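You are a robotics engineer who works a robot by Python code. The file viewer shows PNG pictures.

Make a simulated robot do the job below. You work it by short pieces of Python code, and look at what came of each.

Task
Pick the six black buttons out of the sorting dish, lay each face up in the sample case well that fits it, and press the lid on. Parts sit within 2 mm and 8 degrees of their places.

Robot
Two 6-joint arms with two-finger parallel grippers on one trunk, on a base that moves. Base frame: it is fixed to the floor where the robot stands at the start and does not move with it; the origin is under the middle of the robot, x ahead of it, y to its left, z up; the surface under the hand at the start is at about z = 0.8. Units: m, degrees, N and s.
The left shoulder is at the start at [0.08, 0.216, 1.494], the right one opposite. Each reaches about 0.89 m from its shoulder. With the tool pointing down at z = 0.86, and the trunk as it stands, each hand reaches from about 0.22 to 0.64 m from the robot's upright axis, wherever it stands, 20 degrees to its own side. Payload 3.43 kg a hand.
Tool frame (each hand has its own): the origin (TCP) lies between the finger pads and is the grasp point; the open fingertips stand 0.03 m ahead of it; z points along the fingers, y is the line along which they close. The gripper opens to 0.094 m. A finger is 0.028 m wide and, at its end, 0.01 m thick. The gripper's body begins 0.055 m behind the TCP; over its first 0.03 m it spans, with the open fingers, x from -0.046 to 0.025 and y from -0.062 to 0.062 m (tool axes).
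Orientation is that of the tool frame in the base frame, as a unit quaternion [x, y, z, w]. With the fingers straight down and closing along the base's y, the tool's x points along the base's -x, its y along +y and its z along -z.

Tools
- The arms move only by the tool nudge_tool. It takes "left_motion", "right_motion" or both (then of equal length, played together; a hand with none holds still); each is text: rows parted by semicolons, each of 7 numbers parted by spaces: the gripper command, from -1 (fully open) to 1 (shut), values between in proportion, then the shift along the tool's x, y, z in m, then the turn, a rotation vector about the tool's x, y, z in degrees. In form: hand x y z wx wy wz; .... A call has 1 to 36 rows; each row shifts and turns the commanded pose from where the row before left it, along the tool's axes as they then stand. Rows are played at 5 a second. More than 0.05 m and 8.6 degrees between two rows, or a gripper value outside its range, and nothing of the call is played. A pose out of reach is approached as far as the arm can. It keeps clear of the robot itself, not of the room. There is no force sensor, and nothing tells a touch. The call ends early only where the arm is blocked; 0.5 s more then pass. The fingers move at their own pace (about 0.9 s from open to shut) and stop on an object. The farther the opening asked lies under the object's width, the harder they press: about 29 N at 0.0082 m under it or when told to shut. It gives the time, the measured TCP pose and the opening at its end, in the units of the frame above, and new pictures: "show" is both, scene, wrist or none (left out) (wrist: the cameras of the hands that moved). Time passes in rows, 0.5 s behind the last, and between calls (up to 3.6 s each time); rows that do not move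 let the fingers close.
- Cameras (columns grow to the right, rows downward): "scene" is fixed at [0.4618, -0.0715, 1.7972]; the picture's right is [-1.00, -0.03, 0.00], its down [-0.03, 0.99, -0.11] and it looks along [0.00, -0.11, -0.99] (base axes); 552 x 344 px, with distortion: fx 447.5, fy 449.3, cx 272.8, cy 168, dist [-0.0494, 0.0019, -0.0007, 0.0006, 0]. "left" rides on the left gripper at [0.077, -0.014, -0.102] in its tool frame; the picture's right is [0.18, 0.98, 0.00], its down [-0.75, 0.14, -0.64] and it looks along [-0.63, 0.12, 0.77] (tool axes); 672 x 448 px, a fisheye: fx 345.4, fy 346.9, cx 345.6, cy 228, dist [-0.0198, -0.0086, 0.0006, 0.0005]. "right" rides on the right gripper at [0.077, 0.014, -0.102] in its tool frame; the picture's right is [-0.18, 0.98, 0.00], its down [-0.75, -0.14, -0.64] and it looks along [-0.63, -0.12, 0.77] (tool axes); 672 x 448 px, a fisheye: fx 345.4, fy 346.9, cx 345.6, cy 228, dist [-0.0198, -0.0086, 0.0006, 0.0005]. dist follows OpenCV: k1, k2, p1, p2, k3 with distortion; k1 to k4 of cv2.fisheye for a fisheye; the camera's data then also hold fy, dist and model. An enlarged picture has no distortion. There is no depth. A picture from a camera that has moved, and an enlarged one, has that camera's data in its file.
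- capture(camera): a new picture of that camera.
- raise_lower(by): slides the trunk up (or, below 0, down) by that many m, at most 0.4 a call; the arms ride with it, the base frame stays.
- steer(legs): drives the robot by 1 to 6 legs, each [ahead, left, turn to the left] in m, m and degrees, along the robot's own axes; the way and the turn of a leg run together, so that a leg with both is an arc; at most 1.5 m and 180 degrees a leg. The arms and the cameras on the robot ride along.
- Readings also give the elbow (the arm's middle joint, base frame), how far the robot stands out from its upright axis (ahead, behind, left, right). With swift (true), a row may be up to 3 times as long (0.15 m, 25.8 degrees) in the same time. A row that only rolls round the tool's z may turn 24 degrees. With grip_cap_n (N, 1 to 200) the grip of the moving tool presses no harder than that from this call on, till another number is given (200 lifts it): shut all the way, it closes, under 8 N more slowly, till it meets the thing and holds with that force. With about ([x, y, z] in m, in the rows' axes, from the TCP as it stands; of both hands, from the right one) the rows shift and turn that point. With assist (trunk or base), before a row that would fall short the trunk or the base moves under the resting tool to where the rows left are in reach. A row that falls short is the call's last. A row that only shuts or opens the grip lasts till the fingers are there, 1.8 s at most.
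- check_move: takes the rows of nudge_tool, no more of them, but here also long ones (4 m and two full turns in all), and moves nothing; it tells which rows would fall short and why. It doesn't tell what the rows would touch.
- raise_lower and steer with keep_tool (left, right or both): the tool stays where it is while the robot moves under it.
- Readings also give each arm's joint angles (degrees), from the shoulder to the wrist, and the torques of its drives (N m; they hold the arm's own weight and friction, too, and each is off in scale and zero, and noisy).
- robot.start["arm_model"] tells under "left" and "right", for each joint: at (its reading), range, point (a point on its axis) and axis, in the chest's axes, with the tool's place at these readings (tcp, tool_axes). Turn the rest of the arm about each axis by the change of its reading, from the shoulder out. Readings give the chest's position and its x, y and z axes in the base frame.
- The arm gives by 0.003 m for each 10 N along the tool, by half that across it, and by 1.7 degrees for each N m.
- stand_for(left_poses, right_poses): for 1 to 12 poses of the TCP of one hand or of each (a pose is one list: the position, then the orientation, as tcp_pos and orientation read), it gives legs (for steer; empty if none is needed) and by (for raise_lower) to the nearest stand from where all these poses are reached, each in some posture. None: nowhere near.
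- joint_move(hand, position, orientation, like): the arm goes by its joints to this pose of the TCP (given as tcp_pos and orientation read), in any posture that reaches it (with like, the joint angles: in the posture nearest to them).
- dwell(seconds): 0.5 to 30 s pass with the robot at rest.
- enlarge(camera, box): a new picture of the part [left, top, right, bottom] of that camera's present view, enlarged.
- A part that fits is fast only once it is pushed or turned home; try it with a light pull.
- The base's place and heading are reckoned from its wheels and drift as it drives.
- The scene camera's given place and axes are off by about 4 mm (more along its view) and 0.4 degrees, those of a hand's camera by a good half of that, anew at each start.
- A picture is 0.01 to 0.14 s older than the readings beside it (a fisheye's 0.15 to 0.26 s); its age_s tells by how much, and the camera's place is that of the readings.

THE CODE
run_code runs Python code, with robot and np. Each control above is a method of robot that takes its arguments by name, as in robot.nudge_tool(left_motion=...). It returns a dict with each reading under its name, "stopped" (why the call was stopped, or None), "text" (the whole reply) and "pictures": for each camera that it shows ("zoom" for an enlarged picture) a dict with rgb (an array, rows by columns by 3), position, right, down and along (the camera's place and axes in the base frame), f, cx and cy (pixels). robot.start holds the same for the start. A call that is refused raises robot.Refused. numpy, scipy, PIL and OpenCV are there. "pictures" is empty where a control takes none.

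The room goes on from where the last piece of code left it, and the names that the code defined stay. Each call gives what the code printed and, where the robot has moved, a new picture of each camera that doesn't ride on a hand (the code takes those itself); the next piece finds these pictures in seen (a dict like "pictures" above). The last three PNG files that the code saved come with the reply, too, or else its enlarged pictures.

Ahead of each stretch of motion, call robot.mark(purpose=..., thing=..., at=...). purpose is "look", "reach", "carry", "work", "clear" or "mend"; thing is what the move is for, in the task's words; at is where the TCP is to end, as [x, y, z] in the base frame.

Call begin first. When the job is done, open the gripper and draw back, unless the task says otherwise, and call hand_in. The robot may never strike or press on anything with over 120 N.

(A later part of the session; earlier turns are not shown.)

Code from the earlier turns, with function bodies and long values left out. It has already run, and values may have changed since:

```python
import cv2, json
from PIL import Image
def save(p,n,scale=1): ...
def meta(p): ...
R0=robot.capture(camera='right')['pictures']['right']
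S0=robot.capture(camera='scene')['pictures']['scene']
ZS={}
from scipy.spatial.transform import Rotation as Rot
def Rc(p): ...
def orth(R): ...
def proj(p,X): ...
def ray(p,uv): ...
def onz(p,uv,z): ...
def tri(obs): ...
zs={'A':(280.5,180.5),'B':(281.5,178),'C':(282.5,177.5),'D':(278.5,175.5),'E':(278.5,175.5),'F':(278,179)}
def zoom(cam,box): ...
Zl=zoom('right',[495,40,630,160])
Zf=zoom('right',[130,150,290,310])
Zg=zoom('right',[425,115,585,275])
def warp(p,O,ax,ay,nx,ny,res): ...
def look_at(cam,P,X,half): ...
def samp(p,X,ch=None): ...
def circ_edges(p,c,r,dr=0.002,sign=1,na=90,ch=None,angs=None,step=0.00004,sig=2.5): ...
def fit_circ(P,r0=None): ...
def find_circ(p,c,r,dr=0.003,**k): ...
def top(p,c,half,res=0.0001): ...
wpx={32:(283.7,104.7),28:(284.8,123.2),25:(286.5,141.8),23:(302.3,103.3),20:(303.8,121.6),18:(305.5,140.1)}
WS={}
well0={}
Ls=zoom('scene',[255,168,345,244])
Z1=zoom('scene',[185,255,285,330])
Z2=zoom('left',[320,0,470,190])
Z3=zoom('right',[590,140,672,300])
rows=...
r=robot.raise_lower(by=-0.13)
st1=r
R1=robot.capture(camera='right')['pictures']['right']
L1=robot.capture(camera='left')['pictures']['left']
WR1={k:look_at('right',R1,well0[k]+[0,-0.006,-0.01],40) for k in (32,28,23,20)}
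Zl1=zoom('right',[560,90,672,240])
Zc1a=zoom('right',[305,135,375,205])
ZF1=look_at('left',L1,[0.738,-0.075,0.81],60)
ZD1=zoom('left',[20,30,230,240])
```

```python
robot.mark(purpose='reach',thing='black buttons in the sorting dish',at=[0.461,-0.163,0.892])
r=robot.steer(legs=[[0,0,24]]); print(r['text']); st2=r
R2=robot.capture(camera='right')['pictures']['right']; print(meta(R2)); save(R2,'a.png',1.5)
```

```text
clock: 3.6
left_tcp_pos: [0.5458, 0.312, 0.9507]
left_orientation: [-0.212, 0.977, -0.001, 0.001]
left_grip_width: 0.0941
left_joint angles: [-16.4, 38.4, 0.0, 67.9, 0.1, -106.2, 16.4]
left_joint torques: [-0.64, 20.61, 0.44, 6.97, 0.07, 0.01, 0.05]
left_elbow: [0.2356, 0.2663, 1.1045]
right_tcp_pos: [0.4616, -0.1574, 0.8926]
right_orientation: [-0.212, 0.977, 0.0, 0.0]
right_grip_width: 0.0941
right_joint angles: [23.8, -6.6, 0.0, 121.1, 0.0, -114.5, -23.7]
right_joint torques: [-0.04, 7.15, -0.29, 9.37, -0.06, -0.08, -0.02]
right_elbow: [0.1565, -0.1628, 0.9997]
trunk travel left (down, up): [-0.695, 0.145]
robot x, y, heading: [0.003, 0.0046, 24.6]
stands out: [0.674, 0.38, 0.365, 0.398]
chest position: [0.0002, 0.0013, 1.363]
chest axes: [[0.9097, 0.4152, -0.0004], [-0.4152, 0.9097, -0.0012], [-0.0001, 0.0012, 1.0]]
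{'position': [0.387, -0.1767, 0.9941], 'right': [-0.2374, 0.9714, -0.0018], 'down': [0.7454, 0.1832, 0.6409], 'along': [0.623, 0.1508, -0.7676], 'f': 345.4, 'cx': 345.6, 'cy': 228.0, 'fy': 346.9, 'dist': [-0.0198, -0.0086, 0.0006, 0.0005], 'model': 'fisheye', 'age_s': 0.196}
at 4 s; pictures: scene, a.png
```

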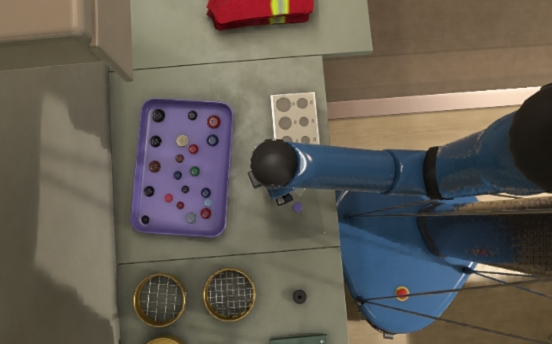

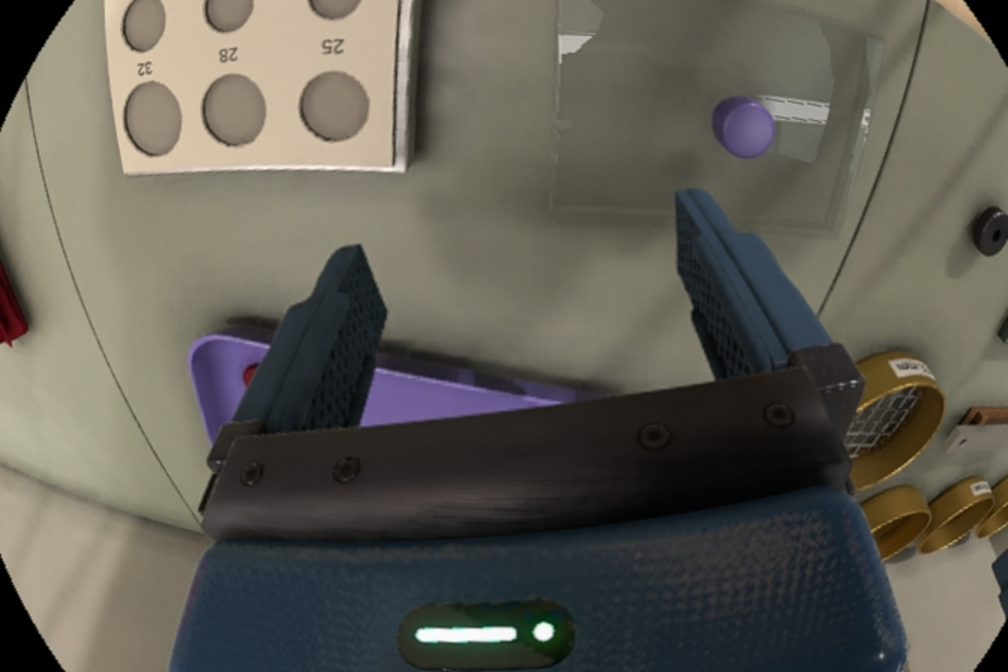

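```python
WR2={k:look_at('right',R2,well0[k]+[0,-0.006,-0.01],42) for k in (32,28,25)}
for k in WR2:
    c,r_,P,e=find_circ(WR2[k],np.r_[well0[k][:2]+[-0.0017,-0.0075],0.82],k/2000+0.0005,dr=0.004); print(k,c,r_*2000,len(P),e)
Zl2=zoom('right',[355,0,605,175]); save(Zl2,'a.png',1.8)
Zk2=zoom('right',[455,45,535,125])
az=np.radians(10.7);ti=np.radians(40)
RM=np.array([[-np.sin(az),np.cos(az),0],[-np.cos(ti)*np.cos(az),-np.cos(ti)*np.sin(az),-np.sin(ti)],[-np.sin(ti)*np.cos(az),-np.sin(ti)*np.sin(az),np.cos(ti)]]).T
PM=np.array([0.077,0.0145,-0.102])
for p,s in ((R0,robot.start),(R1,st1),(R2,st2)):
    Rt=orth(Rc(p))@RM.T; print(p['position']-Rt@PM, s['right_tcp_pos'], Rot.from_matrix(Rt).as_quat(), s['right_orientation'])
def intool(p,Rm=None,Pm=None):
    q=dict(p); Rm=RM if Rm is None else Rm; q['position']=PM if Pm is None else Pm; q['right'],q['down'],q['along']=Rm.T; return q
def plane_hit(p,uv,axis,val):
    d=ray(p,uv); t=(val-p['position'][axis])/d[:,axis]; return p['position']+d*t[:,None]
print(plane_hit(intool(Zf),np.array([[738,153],[845,400],[700,157],[660,163]])/1.5,2,0.03))
print(plane_hit(intool(Zg),np.array([[137,225],[130,485],[175,215],[230,211]])/1.5,2,0.03))
Zf2=zoom('right',[210,152,280,222]); Zg2=zoom('right',[425,118,495,188])
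g=lambda a:(255*(a/255.)**0.6).astype(np.uint8)
Image.fromarray(np.hstack([g(Zf2['rgb']),g(Zg2['rgb'])])).save('b.png')
```

```text
32 [ 0.4428 -0.3248  0.82  ] 31.41549363455263 21 0.5187295552699228
28 [ 0.4403 -0.2848  0.82  ] 28.654632086355573 24 0.4993181160630033
25 [ 0.4344 -0.2431  0.82  ] 25.0223070022225 23 0.48609307344816066
[ 0.3549 -0.3375  1.0224] [0.3548, -0.3387, 1.0216] [ 0.0007  1.      0.0002 -0.0002] [0.0, 1.0, 0.0, 0.001]
[ 0.3545 -0.3368  0.8933] [0.3544, -0.3361, 0.8925] [-0.0002  1.      0.0003  0.0004] [0.0, 1.0, 0.0, 0.001]
[ 0.4629 -0.1583  0.8919] [0.4616, -0.1574, 0.8926] [-0.2116  0.9774 -0.0009 -0.0012] [-0.212, 0.977, 0.0, 0.0]
[[ 0.0142 -0.0454  0.03  ]
 [-0.0127 -0.0456  0.03  ]
 [ 0.0145 -0.0488  0.03  ]
 [ 0.0146 -0.0524  0.03  ]]
[[ 0.0139  0.0478  0.03  ]
 [-0.0136  0.0476  0.03  ]
 [ 0.0142  0.0511  0.03  ]
 [ 0.0137  0.0558  0.03  ]]
at 4 s; pictures: a.png, b.png
```

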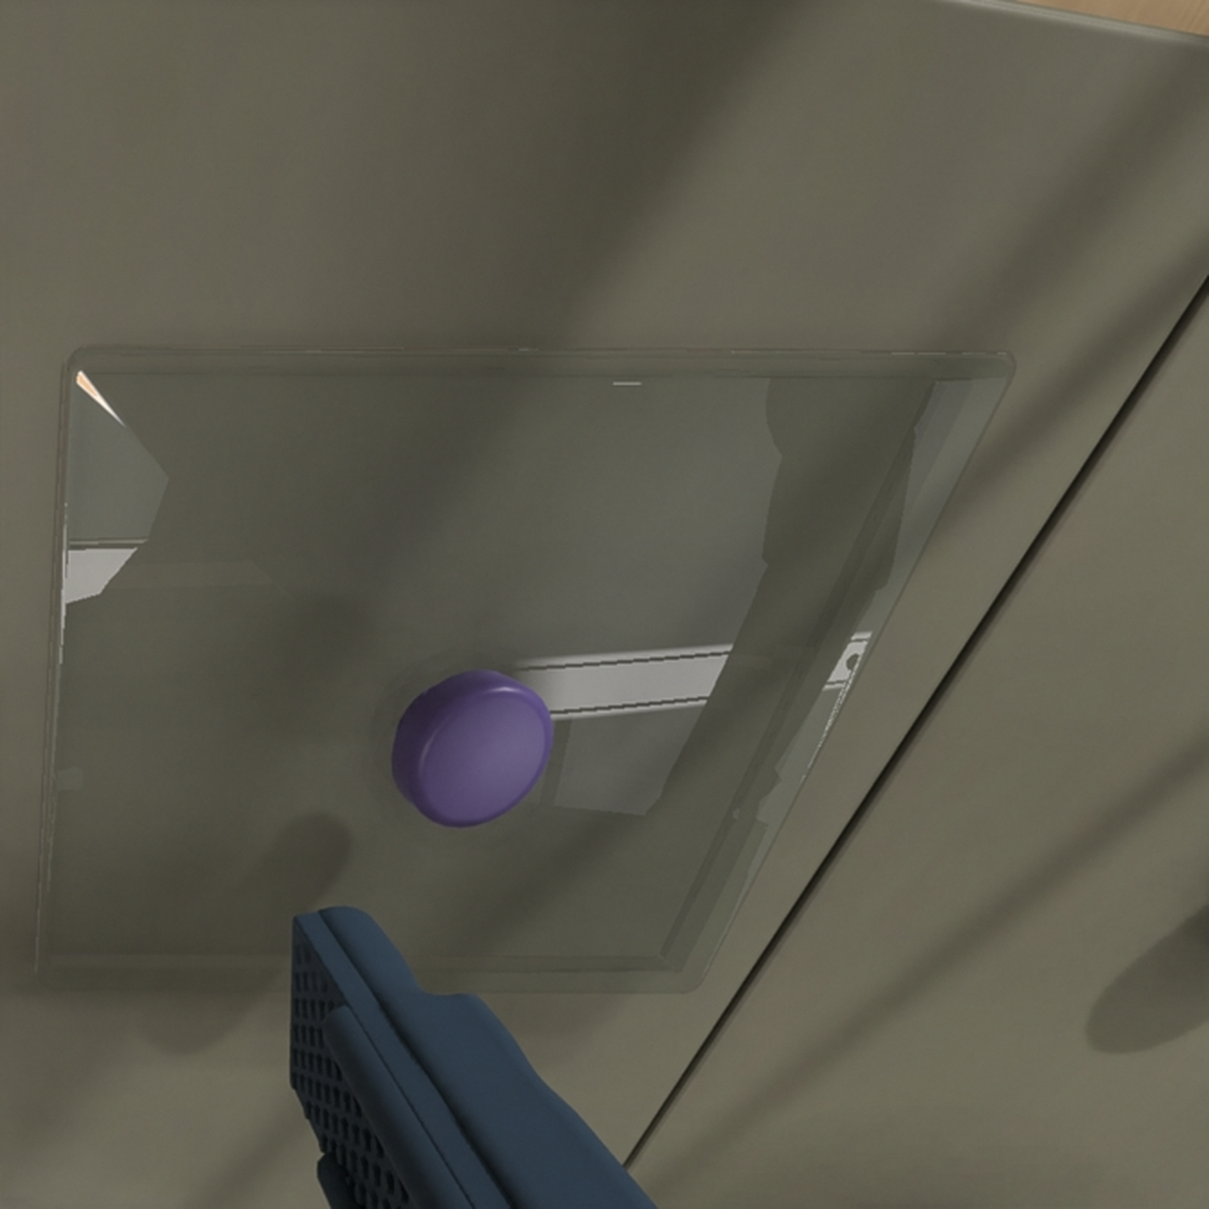

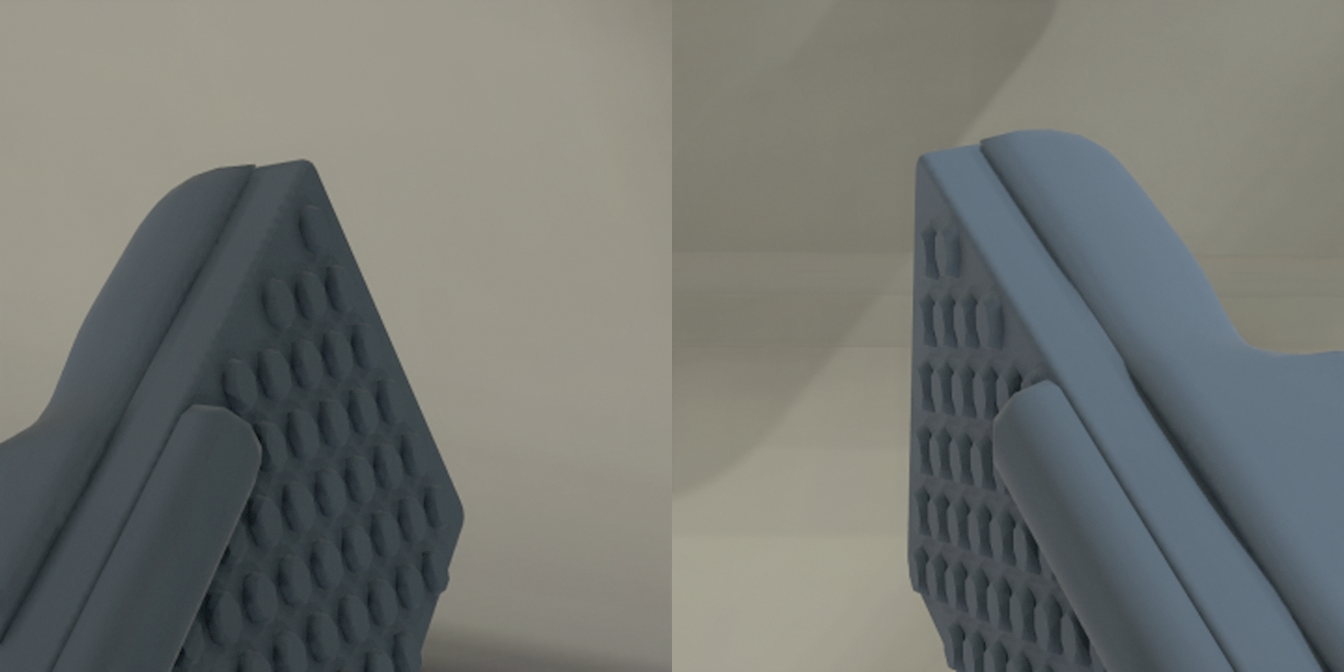

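```python
def blob_center(p,c,r,dark=True,search=0.012,res=0.0002):
    half=r+search+0.003; im=top(p,c,half,res).astype(np.float32).mean(2)
    n=int((r+0.002)/res); yy,xx=np.mgrid[-n:n+1,-n:n+1]; rr=np.hypot(xx,yy)*res
    K=((rr>r)&(rr<r+0.0015)).astype(np.float32); K/=K.sum(); K2=((rr<r)&(rr>r-0.0015)).astype(np.float32); K-=K2/K2.sum()
    R=cv2.matchTemplate(np.log(im+20),K,cv2.TM_CCORR); i,j=np.unravel_index(R.argmax(),R.shape)
    return np.array([c[0]+half-(i+n)*res,c[1]+half-(j+n)*res,c[2]])
def meas(p,c,d,**k):
    c1=blob_center(p,np.array(c,float),d/2); return find_circ(p,c1,d/2,dr=0.0015,**k)
for k in WR2:
    c,r_,P,e=meas(WR2[k],np.r_[well0[k][:2]+[-0.0017,-0.0075],0.82],(k+1.1)/1000); print(k,c,r_*2000,len(P),e)
Ds=[zoom('scene',b) for b in ([120,190,200,245],[120,90,200,145],[120,140,200,195],[165,90,245,145],[165,190,245,245],[165,140,245,195])]
ims=[top(Ds[0],[0.735,-0.065,0.805],0.05,0.00014),top(Ds[1],[0.725,-0.28,0.805],0.05,0.00014)]
Image.fromarray(np.hstack(ims)).save('a.png')
save(ZD1,'b.png',1.7)
```

```text
32 [ 0.4509 -0.3125  0.82  ] 32.692592386330986 90 0.03874171313874436
28 [ 0.4456 -0.2714  0.82  ] 28.784357192313884 90 0.0058396880788010724
25 [ 0.4402 -0.2302  0.82  ] 25.823414733623384 89 0.004664140736945245
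at 4 s; pictures: a.png, b.png
```

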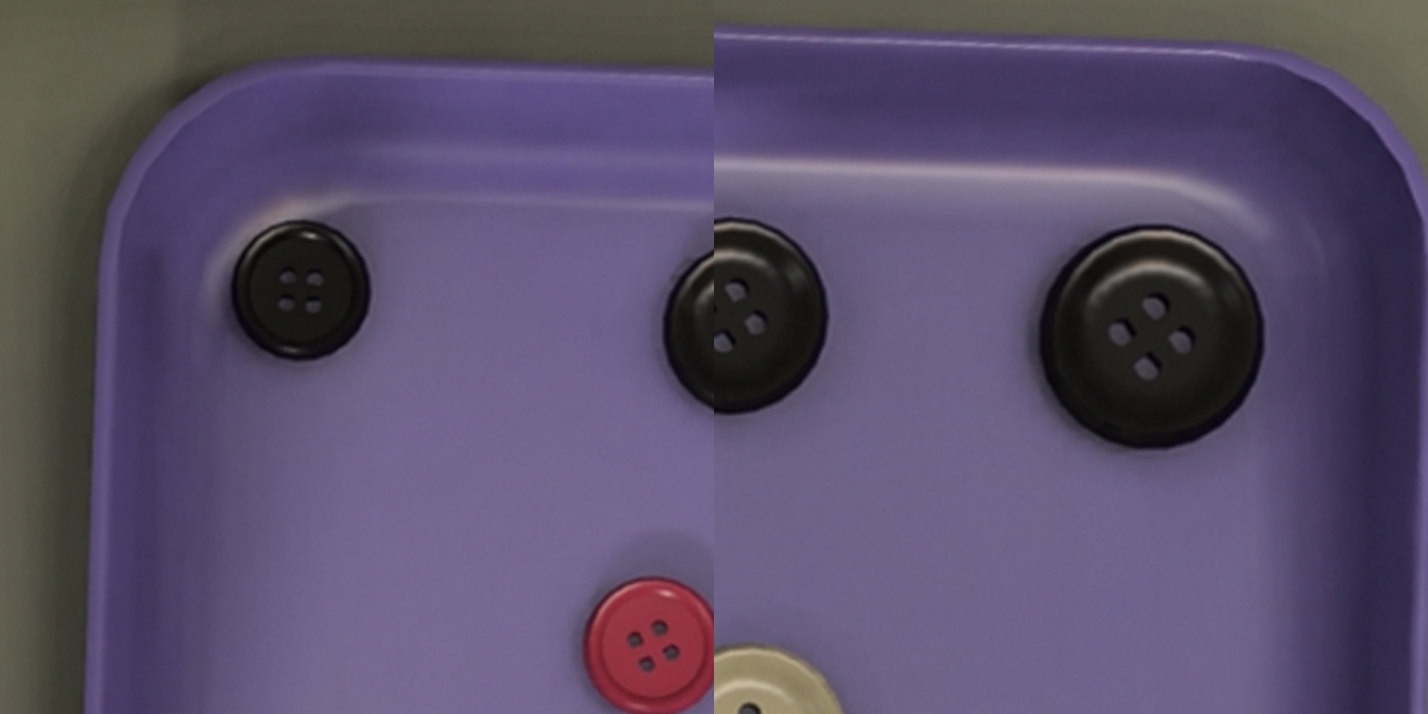

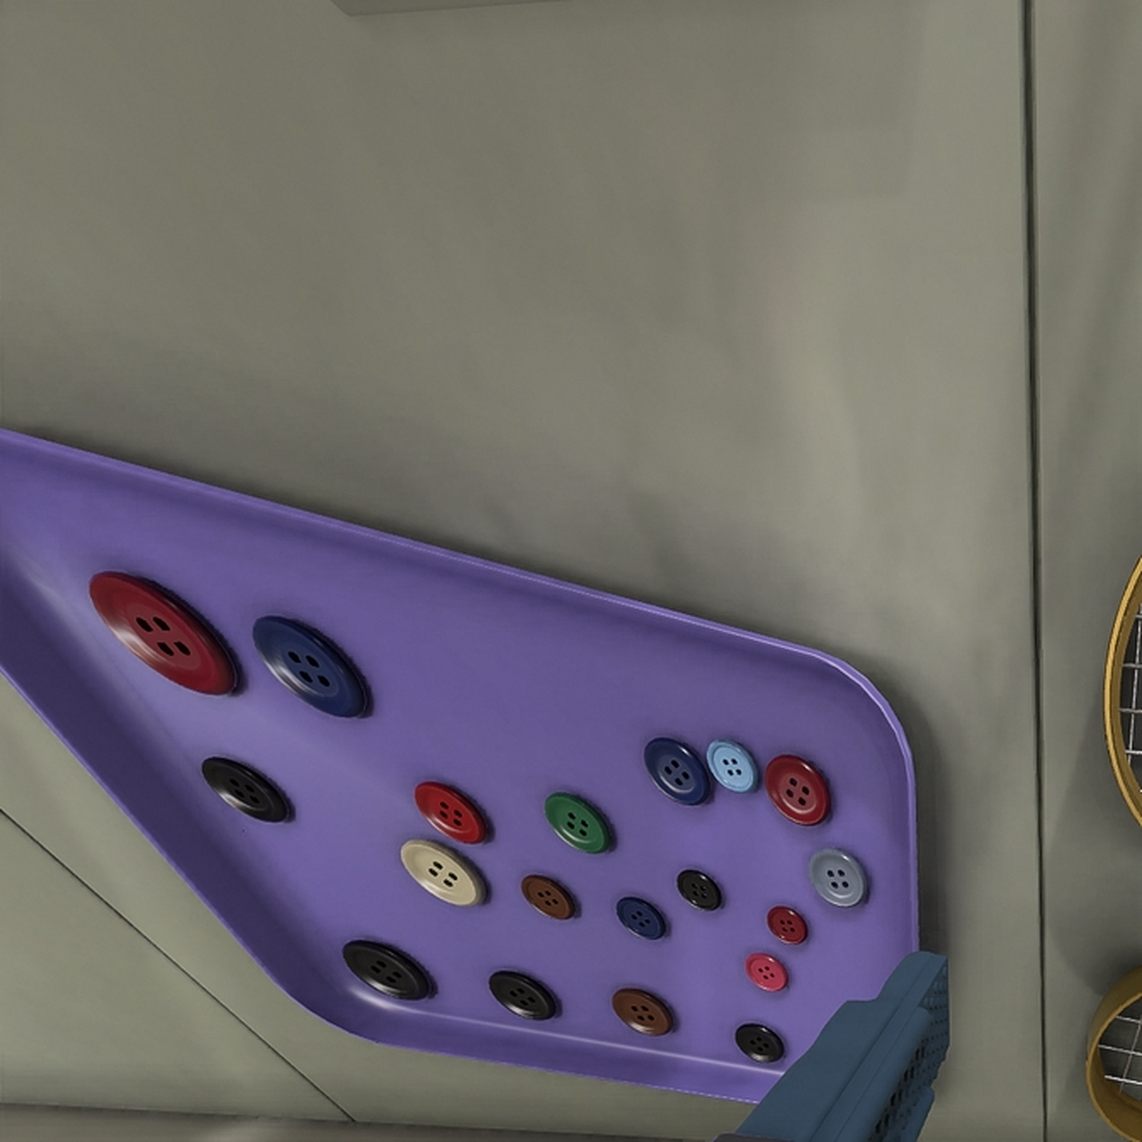

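```python
DIA=dict(zip('ABCDEF',(32,23,28,25,18,20)))
def rigid(Pa,Pb):
    Pa=np.array(Pa)[:,:2];Pb=np.array(Pb)[:,:2]; a=Pa-Pa.mean(0); b=Pb-Pb.mean(0)
    th=np.arctan2((a[:,0]*b[:,1]-a[:,1]*b[:,0]).sum(),(a*b).sum()); R=np.array([[np.cos(th),-np.sin(th)],[np.sin(th),np.cos(th)]])
    t=Pb.mean(0)-R@Pa.mean(0); return R,t,np.degrees(th),Pb-(Pa@R.T+t)
ws={k:meas(WS[k],onz(S0,wpx[k],0.812)[0],(k+1.1)/1000)[0] for k in wpx}
w2={k:meas(WR2[k],np.r_[well0[k][:2]+[0.005,0.005],0.818],(k+1.1)/1000)[0] for k in WR2}
R_,t_,th,res=rigid([ws[k] for k in w2],[w2[k] for k in w2]); print(th,t_,res)
bs={k:find_circ(ZS[k],onz(ZS[k],zs[k],0.797)[0],DIA[k]/2000)[0] for k in DIA}
B={k:R_@bs[k][:2]+t_ for k in bs}; W={k:R_@ws[k][:2]+t_ for k in ws}
print(B);print(W)
def Ryaw(y): return Rot.from_euler('z',y,degrees=True)*Rot.from_quat([0,1,0,0])
def gw(w): return float(np.clip(1-w/0.047,-1,1))
CMD={'p':np.array([0.4623,-0.158,0.8923]),'R':Ryaw(24.45),'g':-1.0}
def rows_for(poses,cmd=None):
    cmd=cmd or CMD; p,R=cmd['p'],cmd['R']; out=[]
    for (q,Q,g_) in poses:
        d=R.inv().apply(q-p); w=(R.inv()*Q).as_rotvec(degrees=True)
        out.append('%.4f %.6f %.6f %.6f %.4f %.4f %.4f'%(g_,*d,*w)); p,R=q,Q
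    return '; '.join(out)
seq=[(np.r_[B['E'],0.865],Ryaw(10),0),(np.r_[B['F'],0.832],Ryaw(45),0),(np.r_[B['A'],0.832],Ryaw(-45),0),(np.r_[W[18],0.885],Ryaw(0),0),(np.r_[W[23],0.885],Ryaw(0),0),(np.array([0.412,-0.08,0.885]),Ryaw(13),0)]
print(robot.check_move(right_motion=rows_for(seq))['text'])
```

```text
1.3390519648437587 [-0.0005 -0.0023] [[-0.0001  0.    ]
 [ 0.0001 -0.0001]
 [-0.0001  0.    ]]
{'A': array([ 0.7362, -0.2783]), 'B': array([ 0.6579, -0.2828]), 'C': array([ 0.7376, -0.2189]), 'D': array([ 0.7432, -0.1053]), 'E': array([ 0.6623, -0.1142]), 'F': array([ 0.7472, -0.0418])}
{32: array([ 0.4517, -0.3142]), 28: array([ 0.4462, -0.2724]), 25: array([ 0.4409, -0.2308]), 23: array([ 0.4099, -0.3197]), 20: array([ 0.4044, -0.2779]), 18: array([ 0.399 , -0.2364])}
right hand would fall short: row 4 (row 4: the arm would meet the robot's body; short by 0.008 m and 1.0 degrees; another posture of the arm reaches the last pose; with assist the robot looks for a place from which the rows are in reach)
at 4 s; pictures: scene
```

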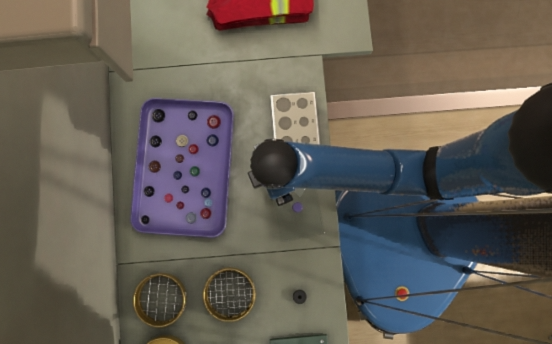

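```python
def chk(seq): return robot.check_move(right_motion=rows_for(seq))['text'].split('\n')[0][:170]
for name,xy in [(18,W[18]),(20,W[20]),(23,W[23]),(25,W[25]),('lid',np.array([0.412,-0.083])),('ctr',(W[28]+W[20])/2)]:
    for z in (0.85,0.87,0.885):
        for y in (7,-38):
            print(name,z,y,chk([(np.r_[xy+[0.08,0],z],Ryaw(y),0),(np.r_[xy,z],Ryaw(y),0)]))
```

```text
18 0.85 7 right hand would fall short: row 2 (row 2: the arm would meet the robot's body; short by 0.014 m and 0.0 degrees; no clear posture reaches the last pose from here; it doe
18 0.85 -38 right hand would fall short: row 2 (row 2: the arm would meet the robot's body; short by 0.014 m and 0.0 degrees; no clear posture reaches the last pose from here; it doe
18 0.87 7 right hand would fall short: row 2 (row 2: the arm would meet the robot's body; short by 0.01 m and 0.0 degrees; no clear posture reaches the last pose from here; it does
18 0.87 -38 right hand would fall short: row 2 (row 2: the arm would meet the robot's body; short by 0.01 m and 0.0 degrees; no clear posture reaches the last pose from here; it does
18 0.885 7 right hand would fall short: row 2 (row 2: the arm would meet the robot's body; short by 0.006 m and 0.0 degrees; no clear posture reaches the last pose from here; it doe
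18 0.885 -38 right hand would fall short: row 2 (row 2: the arm would meet the robot's body; short by 0.006 m and 0.0 degrees; no clear posture reaches the last pose from here; it doe
20 0.85 7 every row is in reach
20 0.85 -38 every row is in reach
20 0.87 7 every row is in reach
20 0.87 -38 every row is in reach
20 0.885 7 every row is in reach
20 0.885 -38 every row is in reach
23 0.85 7 every row is in reach
23 0.85 -38 every row is in reach
23 0.87 7 every row is in reach
23 0.87 -38 every row is in reach
23 0.885 7 every row is in reach
23 0.885 -38 every row is in reach
25 0.85 7 every row is in reach
25 0.85 -38 every row is in reach
25 0.87 7 every row is in reach
25 0.87 -38 every row is in reach
25 0.885 7 every row is in reach
25 0.885 -38 every row is in reach
lid 0.85 7 every row is in reach
lid 0.85 -38 every row is in reach
lid 0.87 7 every row is in reach
lid 0.87 -38 every row is in reach
lid 0.885 7 every row is in reach
lid 0.885 -38 every row is in reach
ctr 0.85 7 every row is in reach
ctr 0.85 -38 every row is in reach
ctr 0.87 7 every row is in reach
ctr 0.87 -38 every row is in reach
ctr 0.885 7 every row is in reach
ctr 0.885 -38 every row is in reach
at 4 s; pictures: scene
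```

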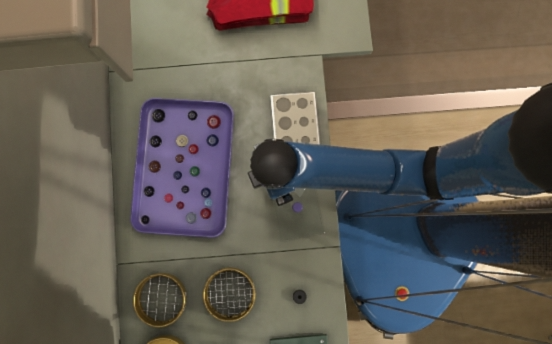

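```python
def chk(seq): return robot.check_move(right_motion=rows_for(seq))['text'].split('\n')[0][:420]
sh=np.array([0.162,-0.162])
for k in 'FA':
    u=(B[k]-sh)/np.linalg.norm(B[k]-sh)
    for ex in (0,0.01,0.02,0.035): print(k,ex,chk([(np.r_[B[k]+u*ex-u*0.05,0.84],Ryaw(0),0),(np.r_[B[k]+u*ex,0.831],Ryaw(0),0)]))
xy=W[18]; u=(xy-sh)/np.linalg.norm(xy-sh)
for ln in (2,3,3.5,4,5):
    Rl=Rot.from_rotvec(np.radians(ln)*np.array([-u[1],u[0],0]))*Ryaw(-17)
    p=np.r_[xy,0.82]-Rl.apply([0,0,0.03])
    print(ln,chk([(p+[0.08,0,0.02],Rl,0),(p+[0,0,0.012],Rl,0),(p,Rl,0)]))
for s in (0.025,0.035,0.045):
    d=-s*np.array([-0.126,0.992])
    print(s,[ (nm,chk([(np.r_[xy+d+[0.08,0],0.86],Ryaw(0),0),(np.r_[xy+d,z],Ryaw(0),0)])[:110]) for nm,xy,z in (('18',W[18],0.849),('lid',np.array([0.412,-0.083]),0.84))])
```

```text
F 0 every row is in reach
F 0.01 right hand would fall short: row 2 (row 2: the arm is stretched; short by 0.006 m and 0.0 degrees; the last pose is in reach with the trunk moved by -0.15 m; with assist the robot looks for a place from which the rows are in reach)
F 0.02 right hand would fall short: row 2 (row 2: the arm is stretched; short by 0.015 m and 0.0 degrees; the last pose is in reach with the trunk moved by -0.05 m; with assist the robot looks for a place from which the rows are in reach)
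F 0.035 right hand would fall short: row 2 (row 2: the arm is stretched; short by 0.029 m and 0.0 degrees; the last pose is in reach with the trunk moved by -0.1 m; with assist the robot looks for a place from which the rows are in reach)
A 0 every row is in reach
A 0.01 every row is in reach
A 0.02 right hand would fall short: row 2 (row 2: the arm is stretched; short by 0.004 m and 0.0 degrees; the last pose is in reach with the trunk moved by -0.15 m; with assist the robot looks for a place from which the rows are in reach)
A 0.035 right hand would fall short: row 2 (row 2: the arm is stretched; short by 0.018 m and 0.0 degrees; the last pose is in reach with the trunk moved by -0.05 m; with assist the robot looks for a place from which the rows are in reach)
2 right hand would fall short: row 2, 3 (row 2: the arm would meet the robot's body; short by 0.004 m and 0.0 degrees; no clear posture reaches the last pose from here; it does with the base 0.0 m ahead and 0.1 to the left; it does with the tool turned by [-14.0, 4.0, 1.0] degrees about the base axes; with assist the robot looks for a place from which the rows are in reach)
3 right hand would fall short: row 3 (row 3: the arm would meet the robot's body; short by 0.01 m and 0.0 degrees; no clear posture reaches the last pose from here; it does with the base 0.071 m ahead and 0.071 to the left; it does with the tool turned by [-14.0, 4.0, 1.0] degrees about the base axes; with assist the robot looks for a place from which the rows are in reach)
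3.5 every row is in reach
4 every row is in reach
5 every row is in reach
0.025 [('18', "right hand would fall short: row 2 (row 2: the arm would meet the robot's body; short by 0.008 m and 0.0 degre"), ('lid', 'every row is in reach')]
0.035 [('18', "right hand would fall short: row 2 (row 2: the arm would meet the robot's body; short by 0.004 m and 0.0 degre"), ('lid', 'every row is in reach')]
0.045 [('18', 'every row is in reach'), ('lid', 'every row is in reach')]
at 4 s; pictures: scene
```

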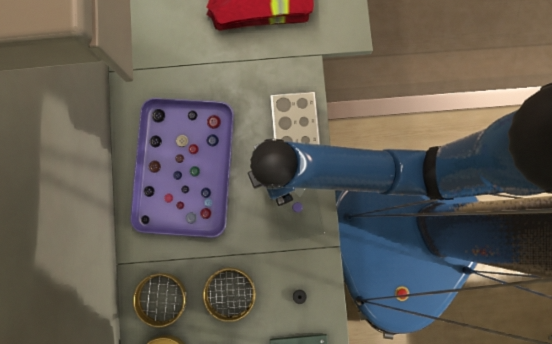

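```python
from scipy.spatial.transform import Slerp
from scipy.special import comb
LOG=[]
def path(ctrl,R1,g1,vmax=0.042,wmax=7.5,nmin=3,gspan=(0,0.8),rspan=(0,1)):
    """Bezier from the commanded pose through control points; eased in and out"""
    P=np.array([CMD['p']]+[np.array(c,float) for c in ctrl]); n=len(P)-1
    u=np.linspace(0,1,400); C=sum(comb(n,i)*((1-u)**(n-i)*u**i)[:,None]*P[i] for i in range(n+1))
    s=np.r_[0,np.cumsum(np.linalg.norm(np.diff(C,axis=0),axis=1))]; L=max(s[-1],1e-9)
    sl=Slerp([0,1],Rot.concatenate([CMD['R'],R1]))
    for N in range(nmin,37):
        tt=np.arange(0,N+1)/N; e=0.5-0.5*np.cos(np.pi*tt)
        pos=np.c_[[np.interp(e*L,s,C[:,k]) for k in range(3)]].T if s[-1]>1e-7 else np.tile(P[0],(N+1,1))
        er=np.clip((e-rspan[0])/(rspan[1]-rspan[0]),0,1); Rs=sl(er)
        if np.linalg.norm(np.diff(pos,axis=0),axis=1).max()<=vmax and np.degrees((Rs[:-1].inv()*Rs[1:]).magnitude()).max()<=wmax: break
    eg=np.clip((e-gspan[0])/(gspan[1]-gspan[0]),0,1)
    return [(pos[i],Rs[i],CMD['g']+(g1-CMD['g'])*eg[i]) for i in range(1,N+1)]
def play(poses,**k):
    r=robot.nudge_tool(right_motion=rows_for(poses),**k)
    CMD['p'],CMD['R'],CMD['g']=poses[-1][0].copy(),poses[-1][1],poses[-1][2]
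    Rm=Rot.from_quat(r['right_orientation'])
    print('rows',len(poses),'stopped',r['stopped'],'t',r['clock'],'tcp',r['right_tcp_pos'],'err mm',np.round((np.array(r['right_tcp_pos'])-CMD['p'])*1000,1),'rot err',np.round((Rm*CMD['R'].inv()).as_rotvec(degrees=True),2),'w',r['right_grip_width'],'chest z',r['chest position'][2])
    print('   q',r['right_joint angles'],'tau',r['right_joint torques'])
    LOG.append((dict(CMD),{k:v for k,v in r.items() if k!='pictures'})); return r
def cap(): return robot.capture(camera='right')['pictures']['right']
tgt=np.r_[B['C'],0.860]
robot.mark(purpose='reach',thing='black 28 mm button',at=[*B['C'],0.833])
ps=path([[0.66,-0.205,0.89],tgt],Ryaw(-1.5),gw(0.036))
r=play(ps); R3=cap(); st3=r; print(meta(R3)); save(R3,'a.png',1.5)
```

```text
rows 11 stopped None t 6.3 tcp [0.7366, -0.2218, 0.8594] err mm [-1.  -2.9 -0.6] rot err [0.23 0.11 0.01] w 0.0361 chest z 1.3634
   q [30.4, 39.7, 0.0, 49.1, 0.2, -88.9, -4.4] tau [-0.56, 21.53, -0.18, 9.62, -0.04, -0.08, -0.06]
{'position': [0.6601, -0.2052, 0.9616], 'right': [0.2105, 0.9775, 0.0036], 'down': [0.7487, -0.1636, 0.6424], 'along': [0.6285, -0.1325, -0.7664], 'f': 345.4, 'cx': 345.6, 'cy': 228.0, 'fy': 346.9, 'dist': [-0.0198, -0.0086, 0.0006, 0.0005], 'model': 'fisheye', 'age_s': 0.181}
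at 6 s; pictures: scene, a.png
```

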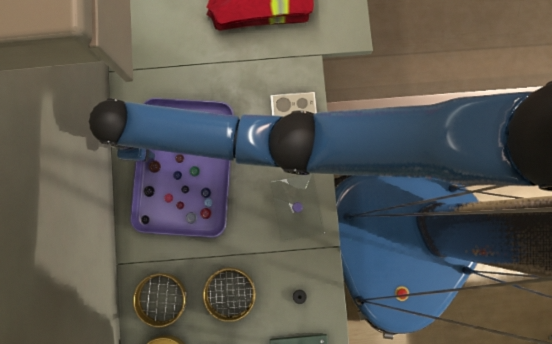

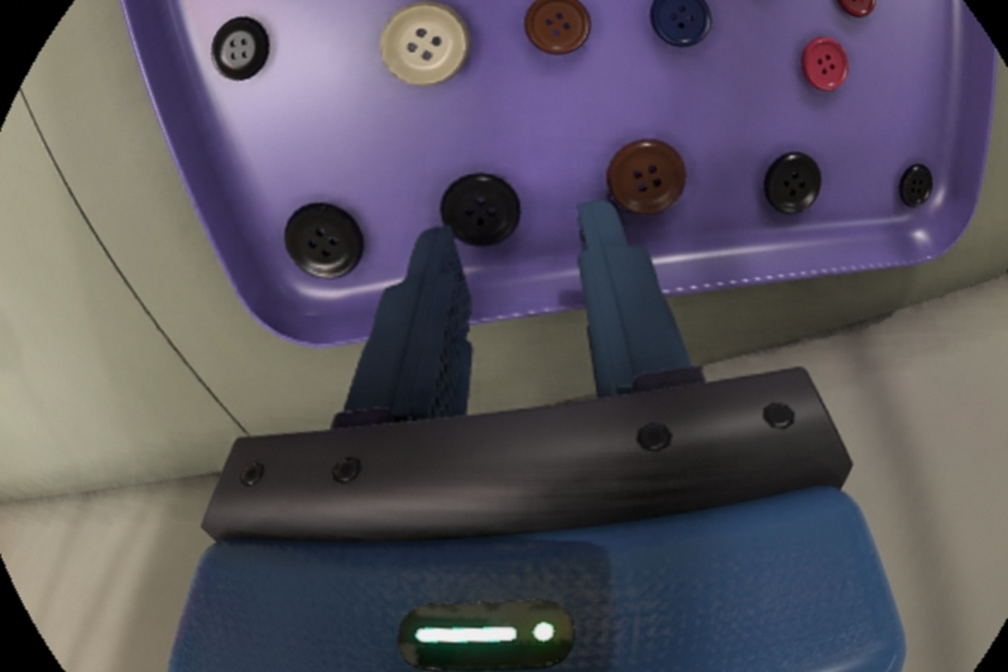

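```python
px3={'A':(324,240),'B':(240,48),'C':(481,209),'D':(793,182),'F':(916,186)}
BR3={}
for k,uv in px3.items():
    X=onz(R3,np.array(uv)/1.5,0.806)[0]
    BR3[k]=look_at('right',R3,X,45)
    c,r_,P,e=meas(BR3[k],X,DIA[k]/1000); print(k,c,round(r_*2000,2),len(P),round(e,3),B[k])
g=lambda a:(255*(a/255.)**0.7).astype(np.uint8)
Zt3=zoom('right',[265,105,425,235])
Zt3a=zoom('right',[265,140,335,210]);Zt3b=zoom('right',[360,120,430,190])
Image.fromarray(np.vstack([np.hstack([g(BR3['C']['rgb']),g(BR3['F']['rgb'])]),np.hstack([g(Zt3a['rgb']),g(Zt3b['rgb'])])])).save('a.png')
ZF3=zoom('right',[555,75,672,195]); ZA3=zoom('right',[130,110,280,250])
Image.fromarray(np.hstack([ZA3['rgb'],ZF3['rgb']])).save('b.png')
Image.fromarray(np.hstack([top(ZF3,[0.745,-0.052,0.803],0.05,0.00014),top(ZA3,[0.738,-0.28,0.803],0.05,0.00014)])).save('c.png')
```

```text
A [ 0.7275 -0.2896  0.806 ] 32.59 46 0.24 [ 0.7362 -0.2783]
B [ 0.6518 -0.2922  0.806 ] 23.16 50 0.225 [ 0.6579 -0.2828]
C [ 0.73   -0.2319  0.806 ] 27.64 57 0.142 [ 0.7376 -0.2189]
D [ 0.7379 -0.1226  0.806 ] 24.63 66 0.104 [ 0.7432 -0.1053]
F [ 0.7427 -0.0615  0.806 ] 19.48 41 0.322 [ 0.7472 -0.0418]
at 6 s; pictures: a.png, b.png, c.png
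```

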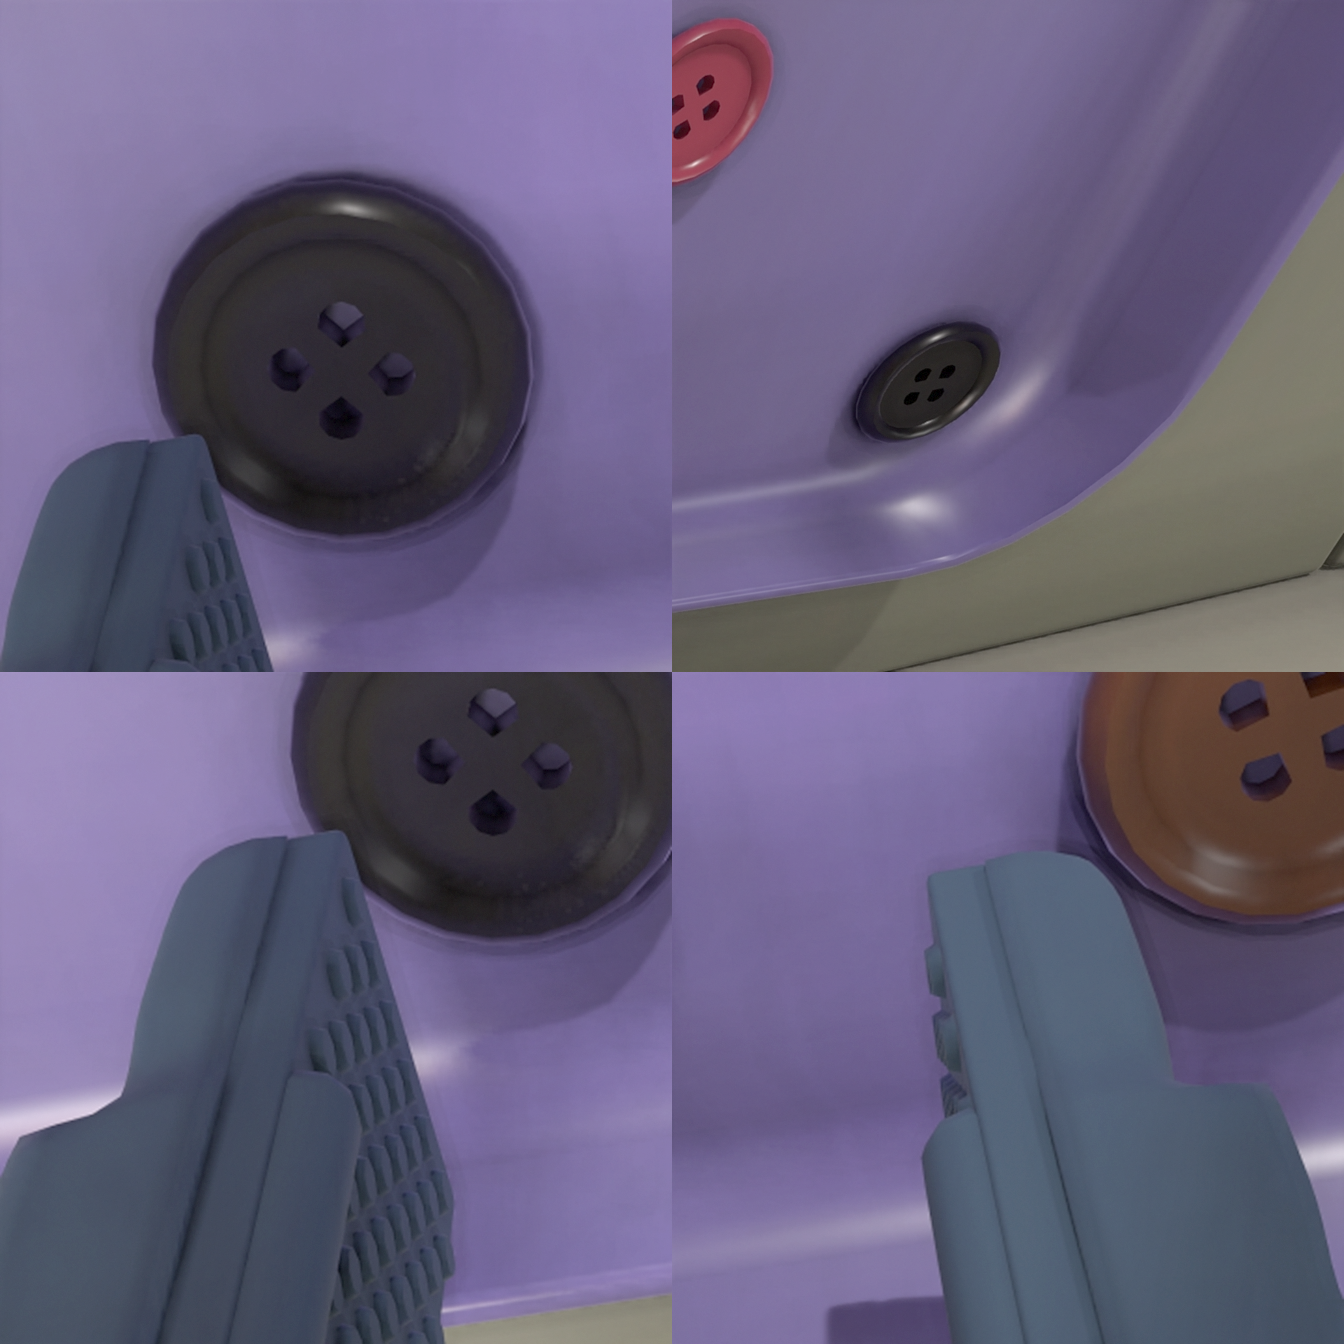

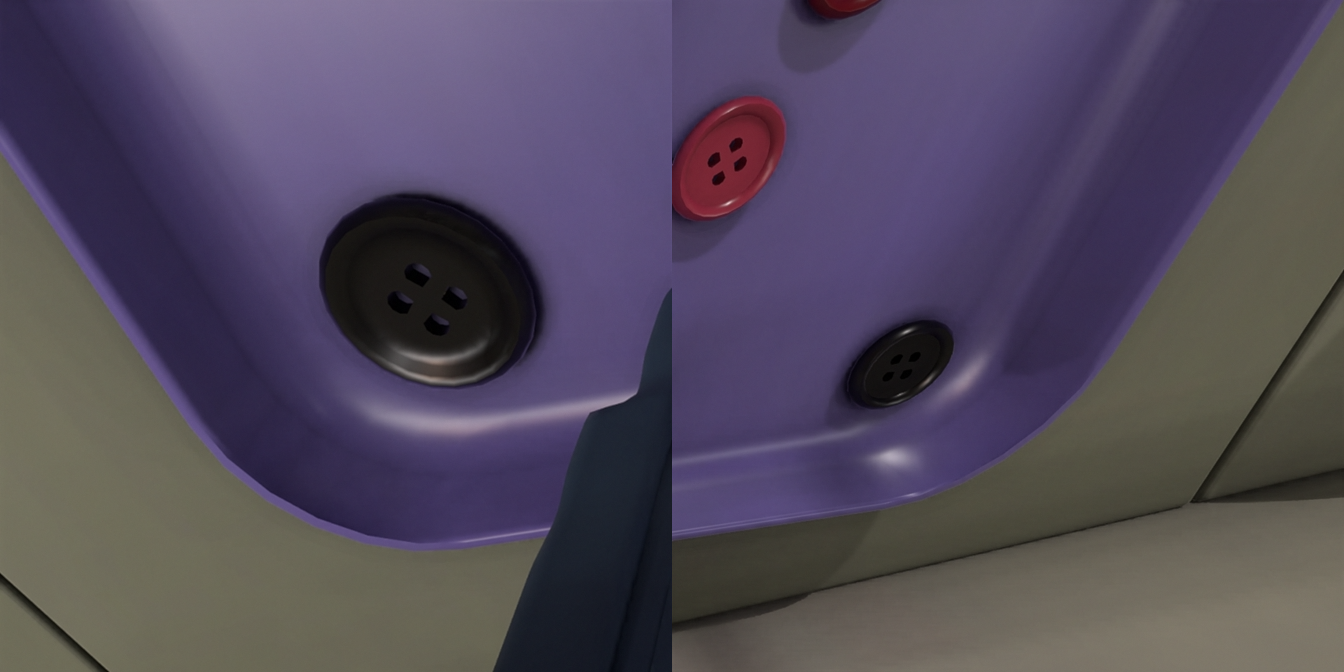

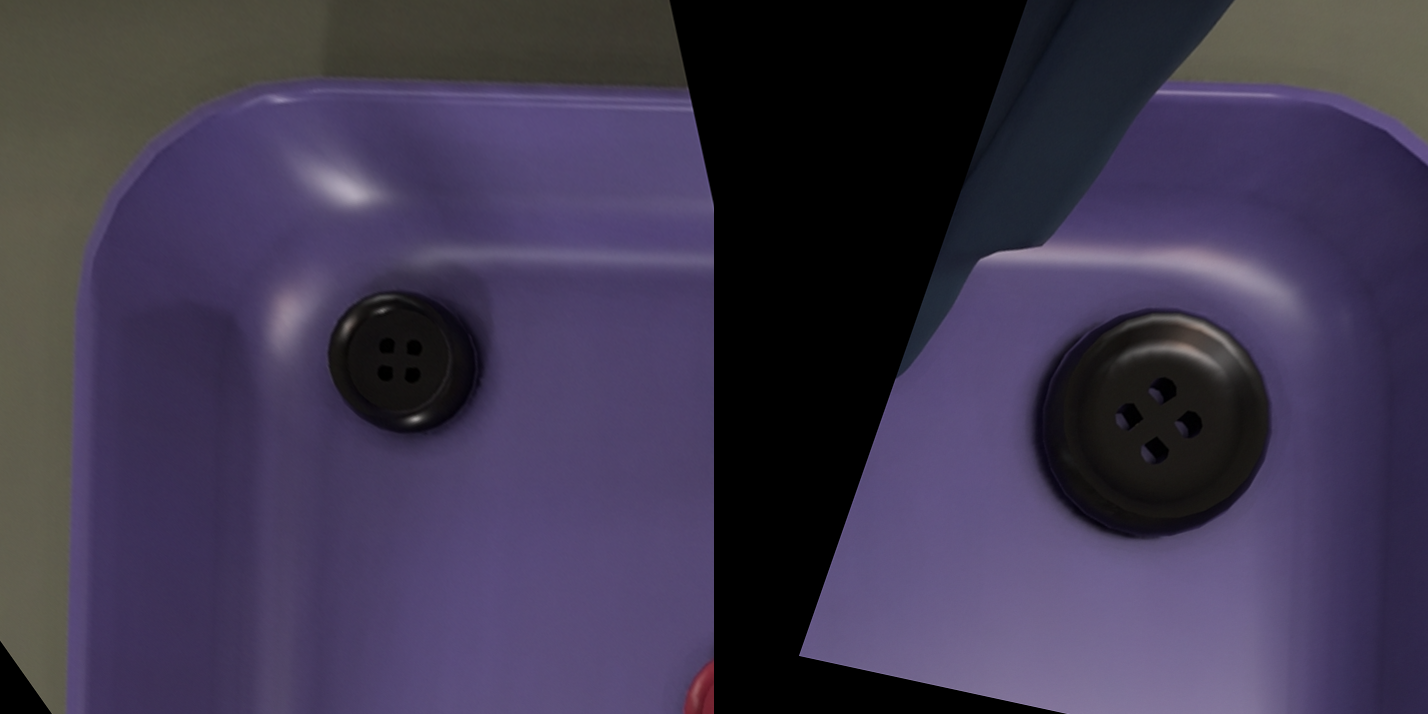

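```python
r=robot.capture(camera='right'); R3b=r['pictures']['right']; print(r['text'][:300]); print(meta(R3b)); print(meta(BR3['C'])); print(meta(R2));print(meta(WR2[32]))
for nm,p in (('R3',R3),('R3b',R3b),('zoom',BR3['C'])):
    print(nm,meas(p,[0.73,-0.232,0.806],0.028)[:2])
for nm,p in (('R2',R2),('zoom',WR2[28])):
    print(nm,meas(p,[0.445,-0.272,0.82],0.029)[:2])
S3=robot.capture(camera='scene')['pictures']['scene']
Zs3=zoom('scene',[70,80,190,180]); save(Zs3,'a.png',2)
```

```text
taken
{'position': [0.6601, -0.2052, 0.9616], 'right': [0.2105, 0.9775, 0.0036], 'down': [0.7487, -0.1636, 0.6424], 'along': [0.6285, -0.1325, -0.7664], 'f': 345.4, 'cx': 345.6, 'cy': 228.0, 'fy': 346.9, 'dist': [-0.0198, -0.0086, 0.0006, 0.0005], 'model': 'fisheye', 'age_s': 0.181}
{'position': [0.6601, -0.2052, 0.9616], 'right': [0.2105, 0.9775, 0.0036], 'down': [0.7487, -0.1636, 0.6424], 'along': [0.6285, -0.1325, -0.7664], 'f': 2342.9, 'cx': 515.9, 'cy': 971.2, 'age_s': 0.181}
{'position': [0.387, -0.1767, 0.9941], 'right': [-0.2374, 0.9714, -0.0018], 'down': [0.7454, 0.1832, 0.6409], 'along': [0.623, 0.1508, -0.7676], 'f': 345.4, 'cx': 345.6, 'cy': 228.0, 'fy': 346.9, 'dist': [-0.0198, -0.0086, 0.0006, 0.0005], 'model': 'fisheye', 'age_s': 0.196}
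{'position': [0.387, -0.1767, 0.9941], 'right': [-0.2374, 0.9714, -0.0018], 'down': [0.7454, 0.1832, 0.6409], 'along': [0.623, 0.1508, -0.7676], 'f': 864.4, 'cx': 1336.1, 'cy': 957.9, 'age_s': 0.196}
R3 (array([ 0.7298, -0.2327,  0.806 ]), np.float64(0.013411290516623544))
R3b (array([ 0.7298, -0.2327,  0.806 ]), np.float64(0.013409265954713924))
zoom (array([ 0.73  , -0.2319,  0.806 ]), np.float64(0.013826742380334971))
R2 (array([ 0.4453, -0.2717,  0.82  ]), np.float64(0.01451823198452911))
zoom (array([ 0.4456, -0.2714,  0.82  ]), np.float64(0.014393236229950384))
at 6 s; pictures: a.png
```

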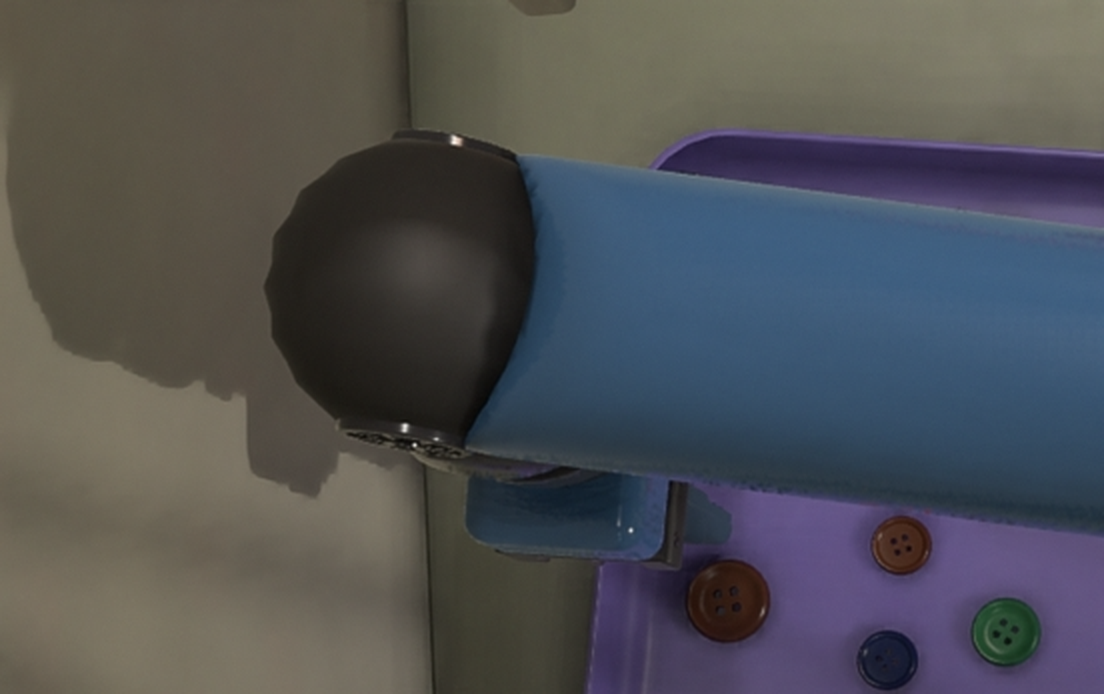

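```python
r=robot.dwell(seconds=0.5); print(r['right_tcp_pos'],r['right_orientation'],r['robot x, y, heading'])
R4=cap(); st4=r; print(meta(R4))
BR4={}
for k,uv in px3.items():
    X=onz(R3,np.array(uv)/1.5,0.806)[0]
    u,v=proj(R3,X)[0]; BR4[k]=look_at('right',R3,X,45)
    c,r_,P,e=meas(BR4[k],X,DIA[k]/1000); c3=meas(BR3[k],X,DIA[k]/1000)[0]
    print(k,c,round(r_*2000,2),len(P),round(e,3),'px shift',proj(BR4[k],c)-proj(BR3[k],c3))
```

```text
[0.7364, -0.2214, 0.8591] [0.013, 1.0, 0.002, -0.001] [0.003, 0.0045, 24.6]
{'position': [0.6614, -0.2063, 0.9607], 'right': [0.2094, 0.9779, 0.0033], 'down': [0.7491, -0.1626, 0.6422], 'along': [0.6285, -0.132, -0.7666], 'f': 345.4, 'cx': 345.6, 'cy': 228.0, 'fy': 346.9, 'dist': [-0.0198, -0.0086, 0.0006, 0.0005], 'model': 'fisheye', 'age_s': 0.193}
A [ 0.7285 -0.2903  0.806 ] 32.42 44 0.262 px shift [[-1.1534  0.5377]]
B [ 0.653  -0.2932  0.806 ] 23.05 47 0.232 px shift [[-3.717  -1.7777]]
C [ 0.7308 -0.2328  0.806 ] 27.53 56 0.14 px shift [[-0.345  -0.6692]]
D [ 0.7386 -0.1239  0.806 ] 24.52 66 0.11 px shift [[ 2.1172 -0.2992]]
F [ 0.743  -0.0633  0.806 ] 18.67 50 0.148 px shift [[ 1.1443 -1.5952]]
at 7 s; pictures: scene, 152_zoom.png, 153_zoom.png, 154_zoom.png
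```

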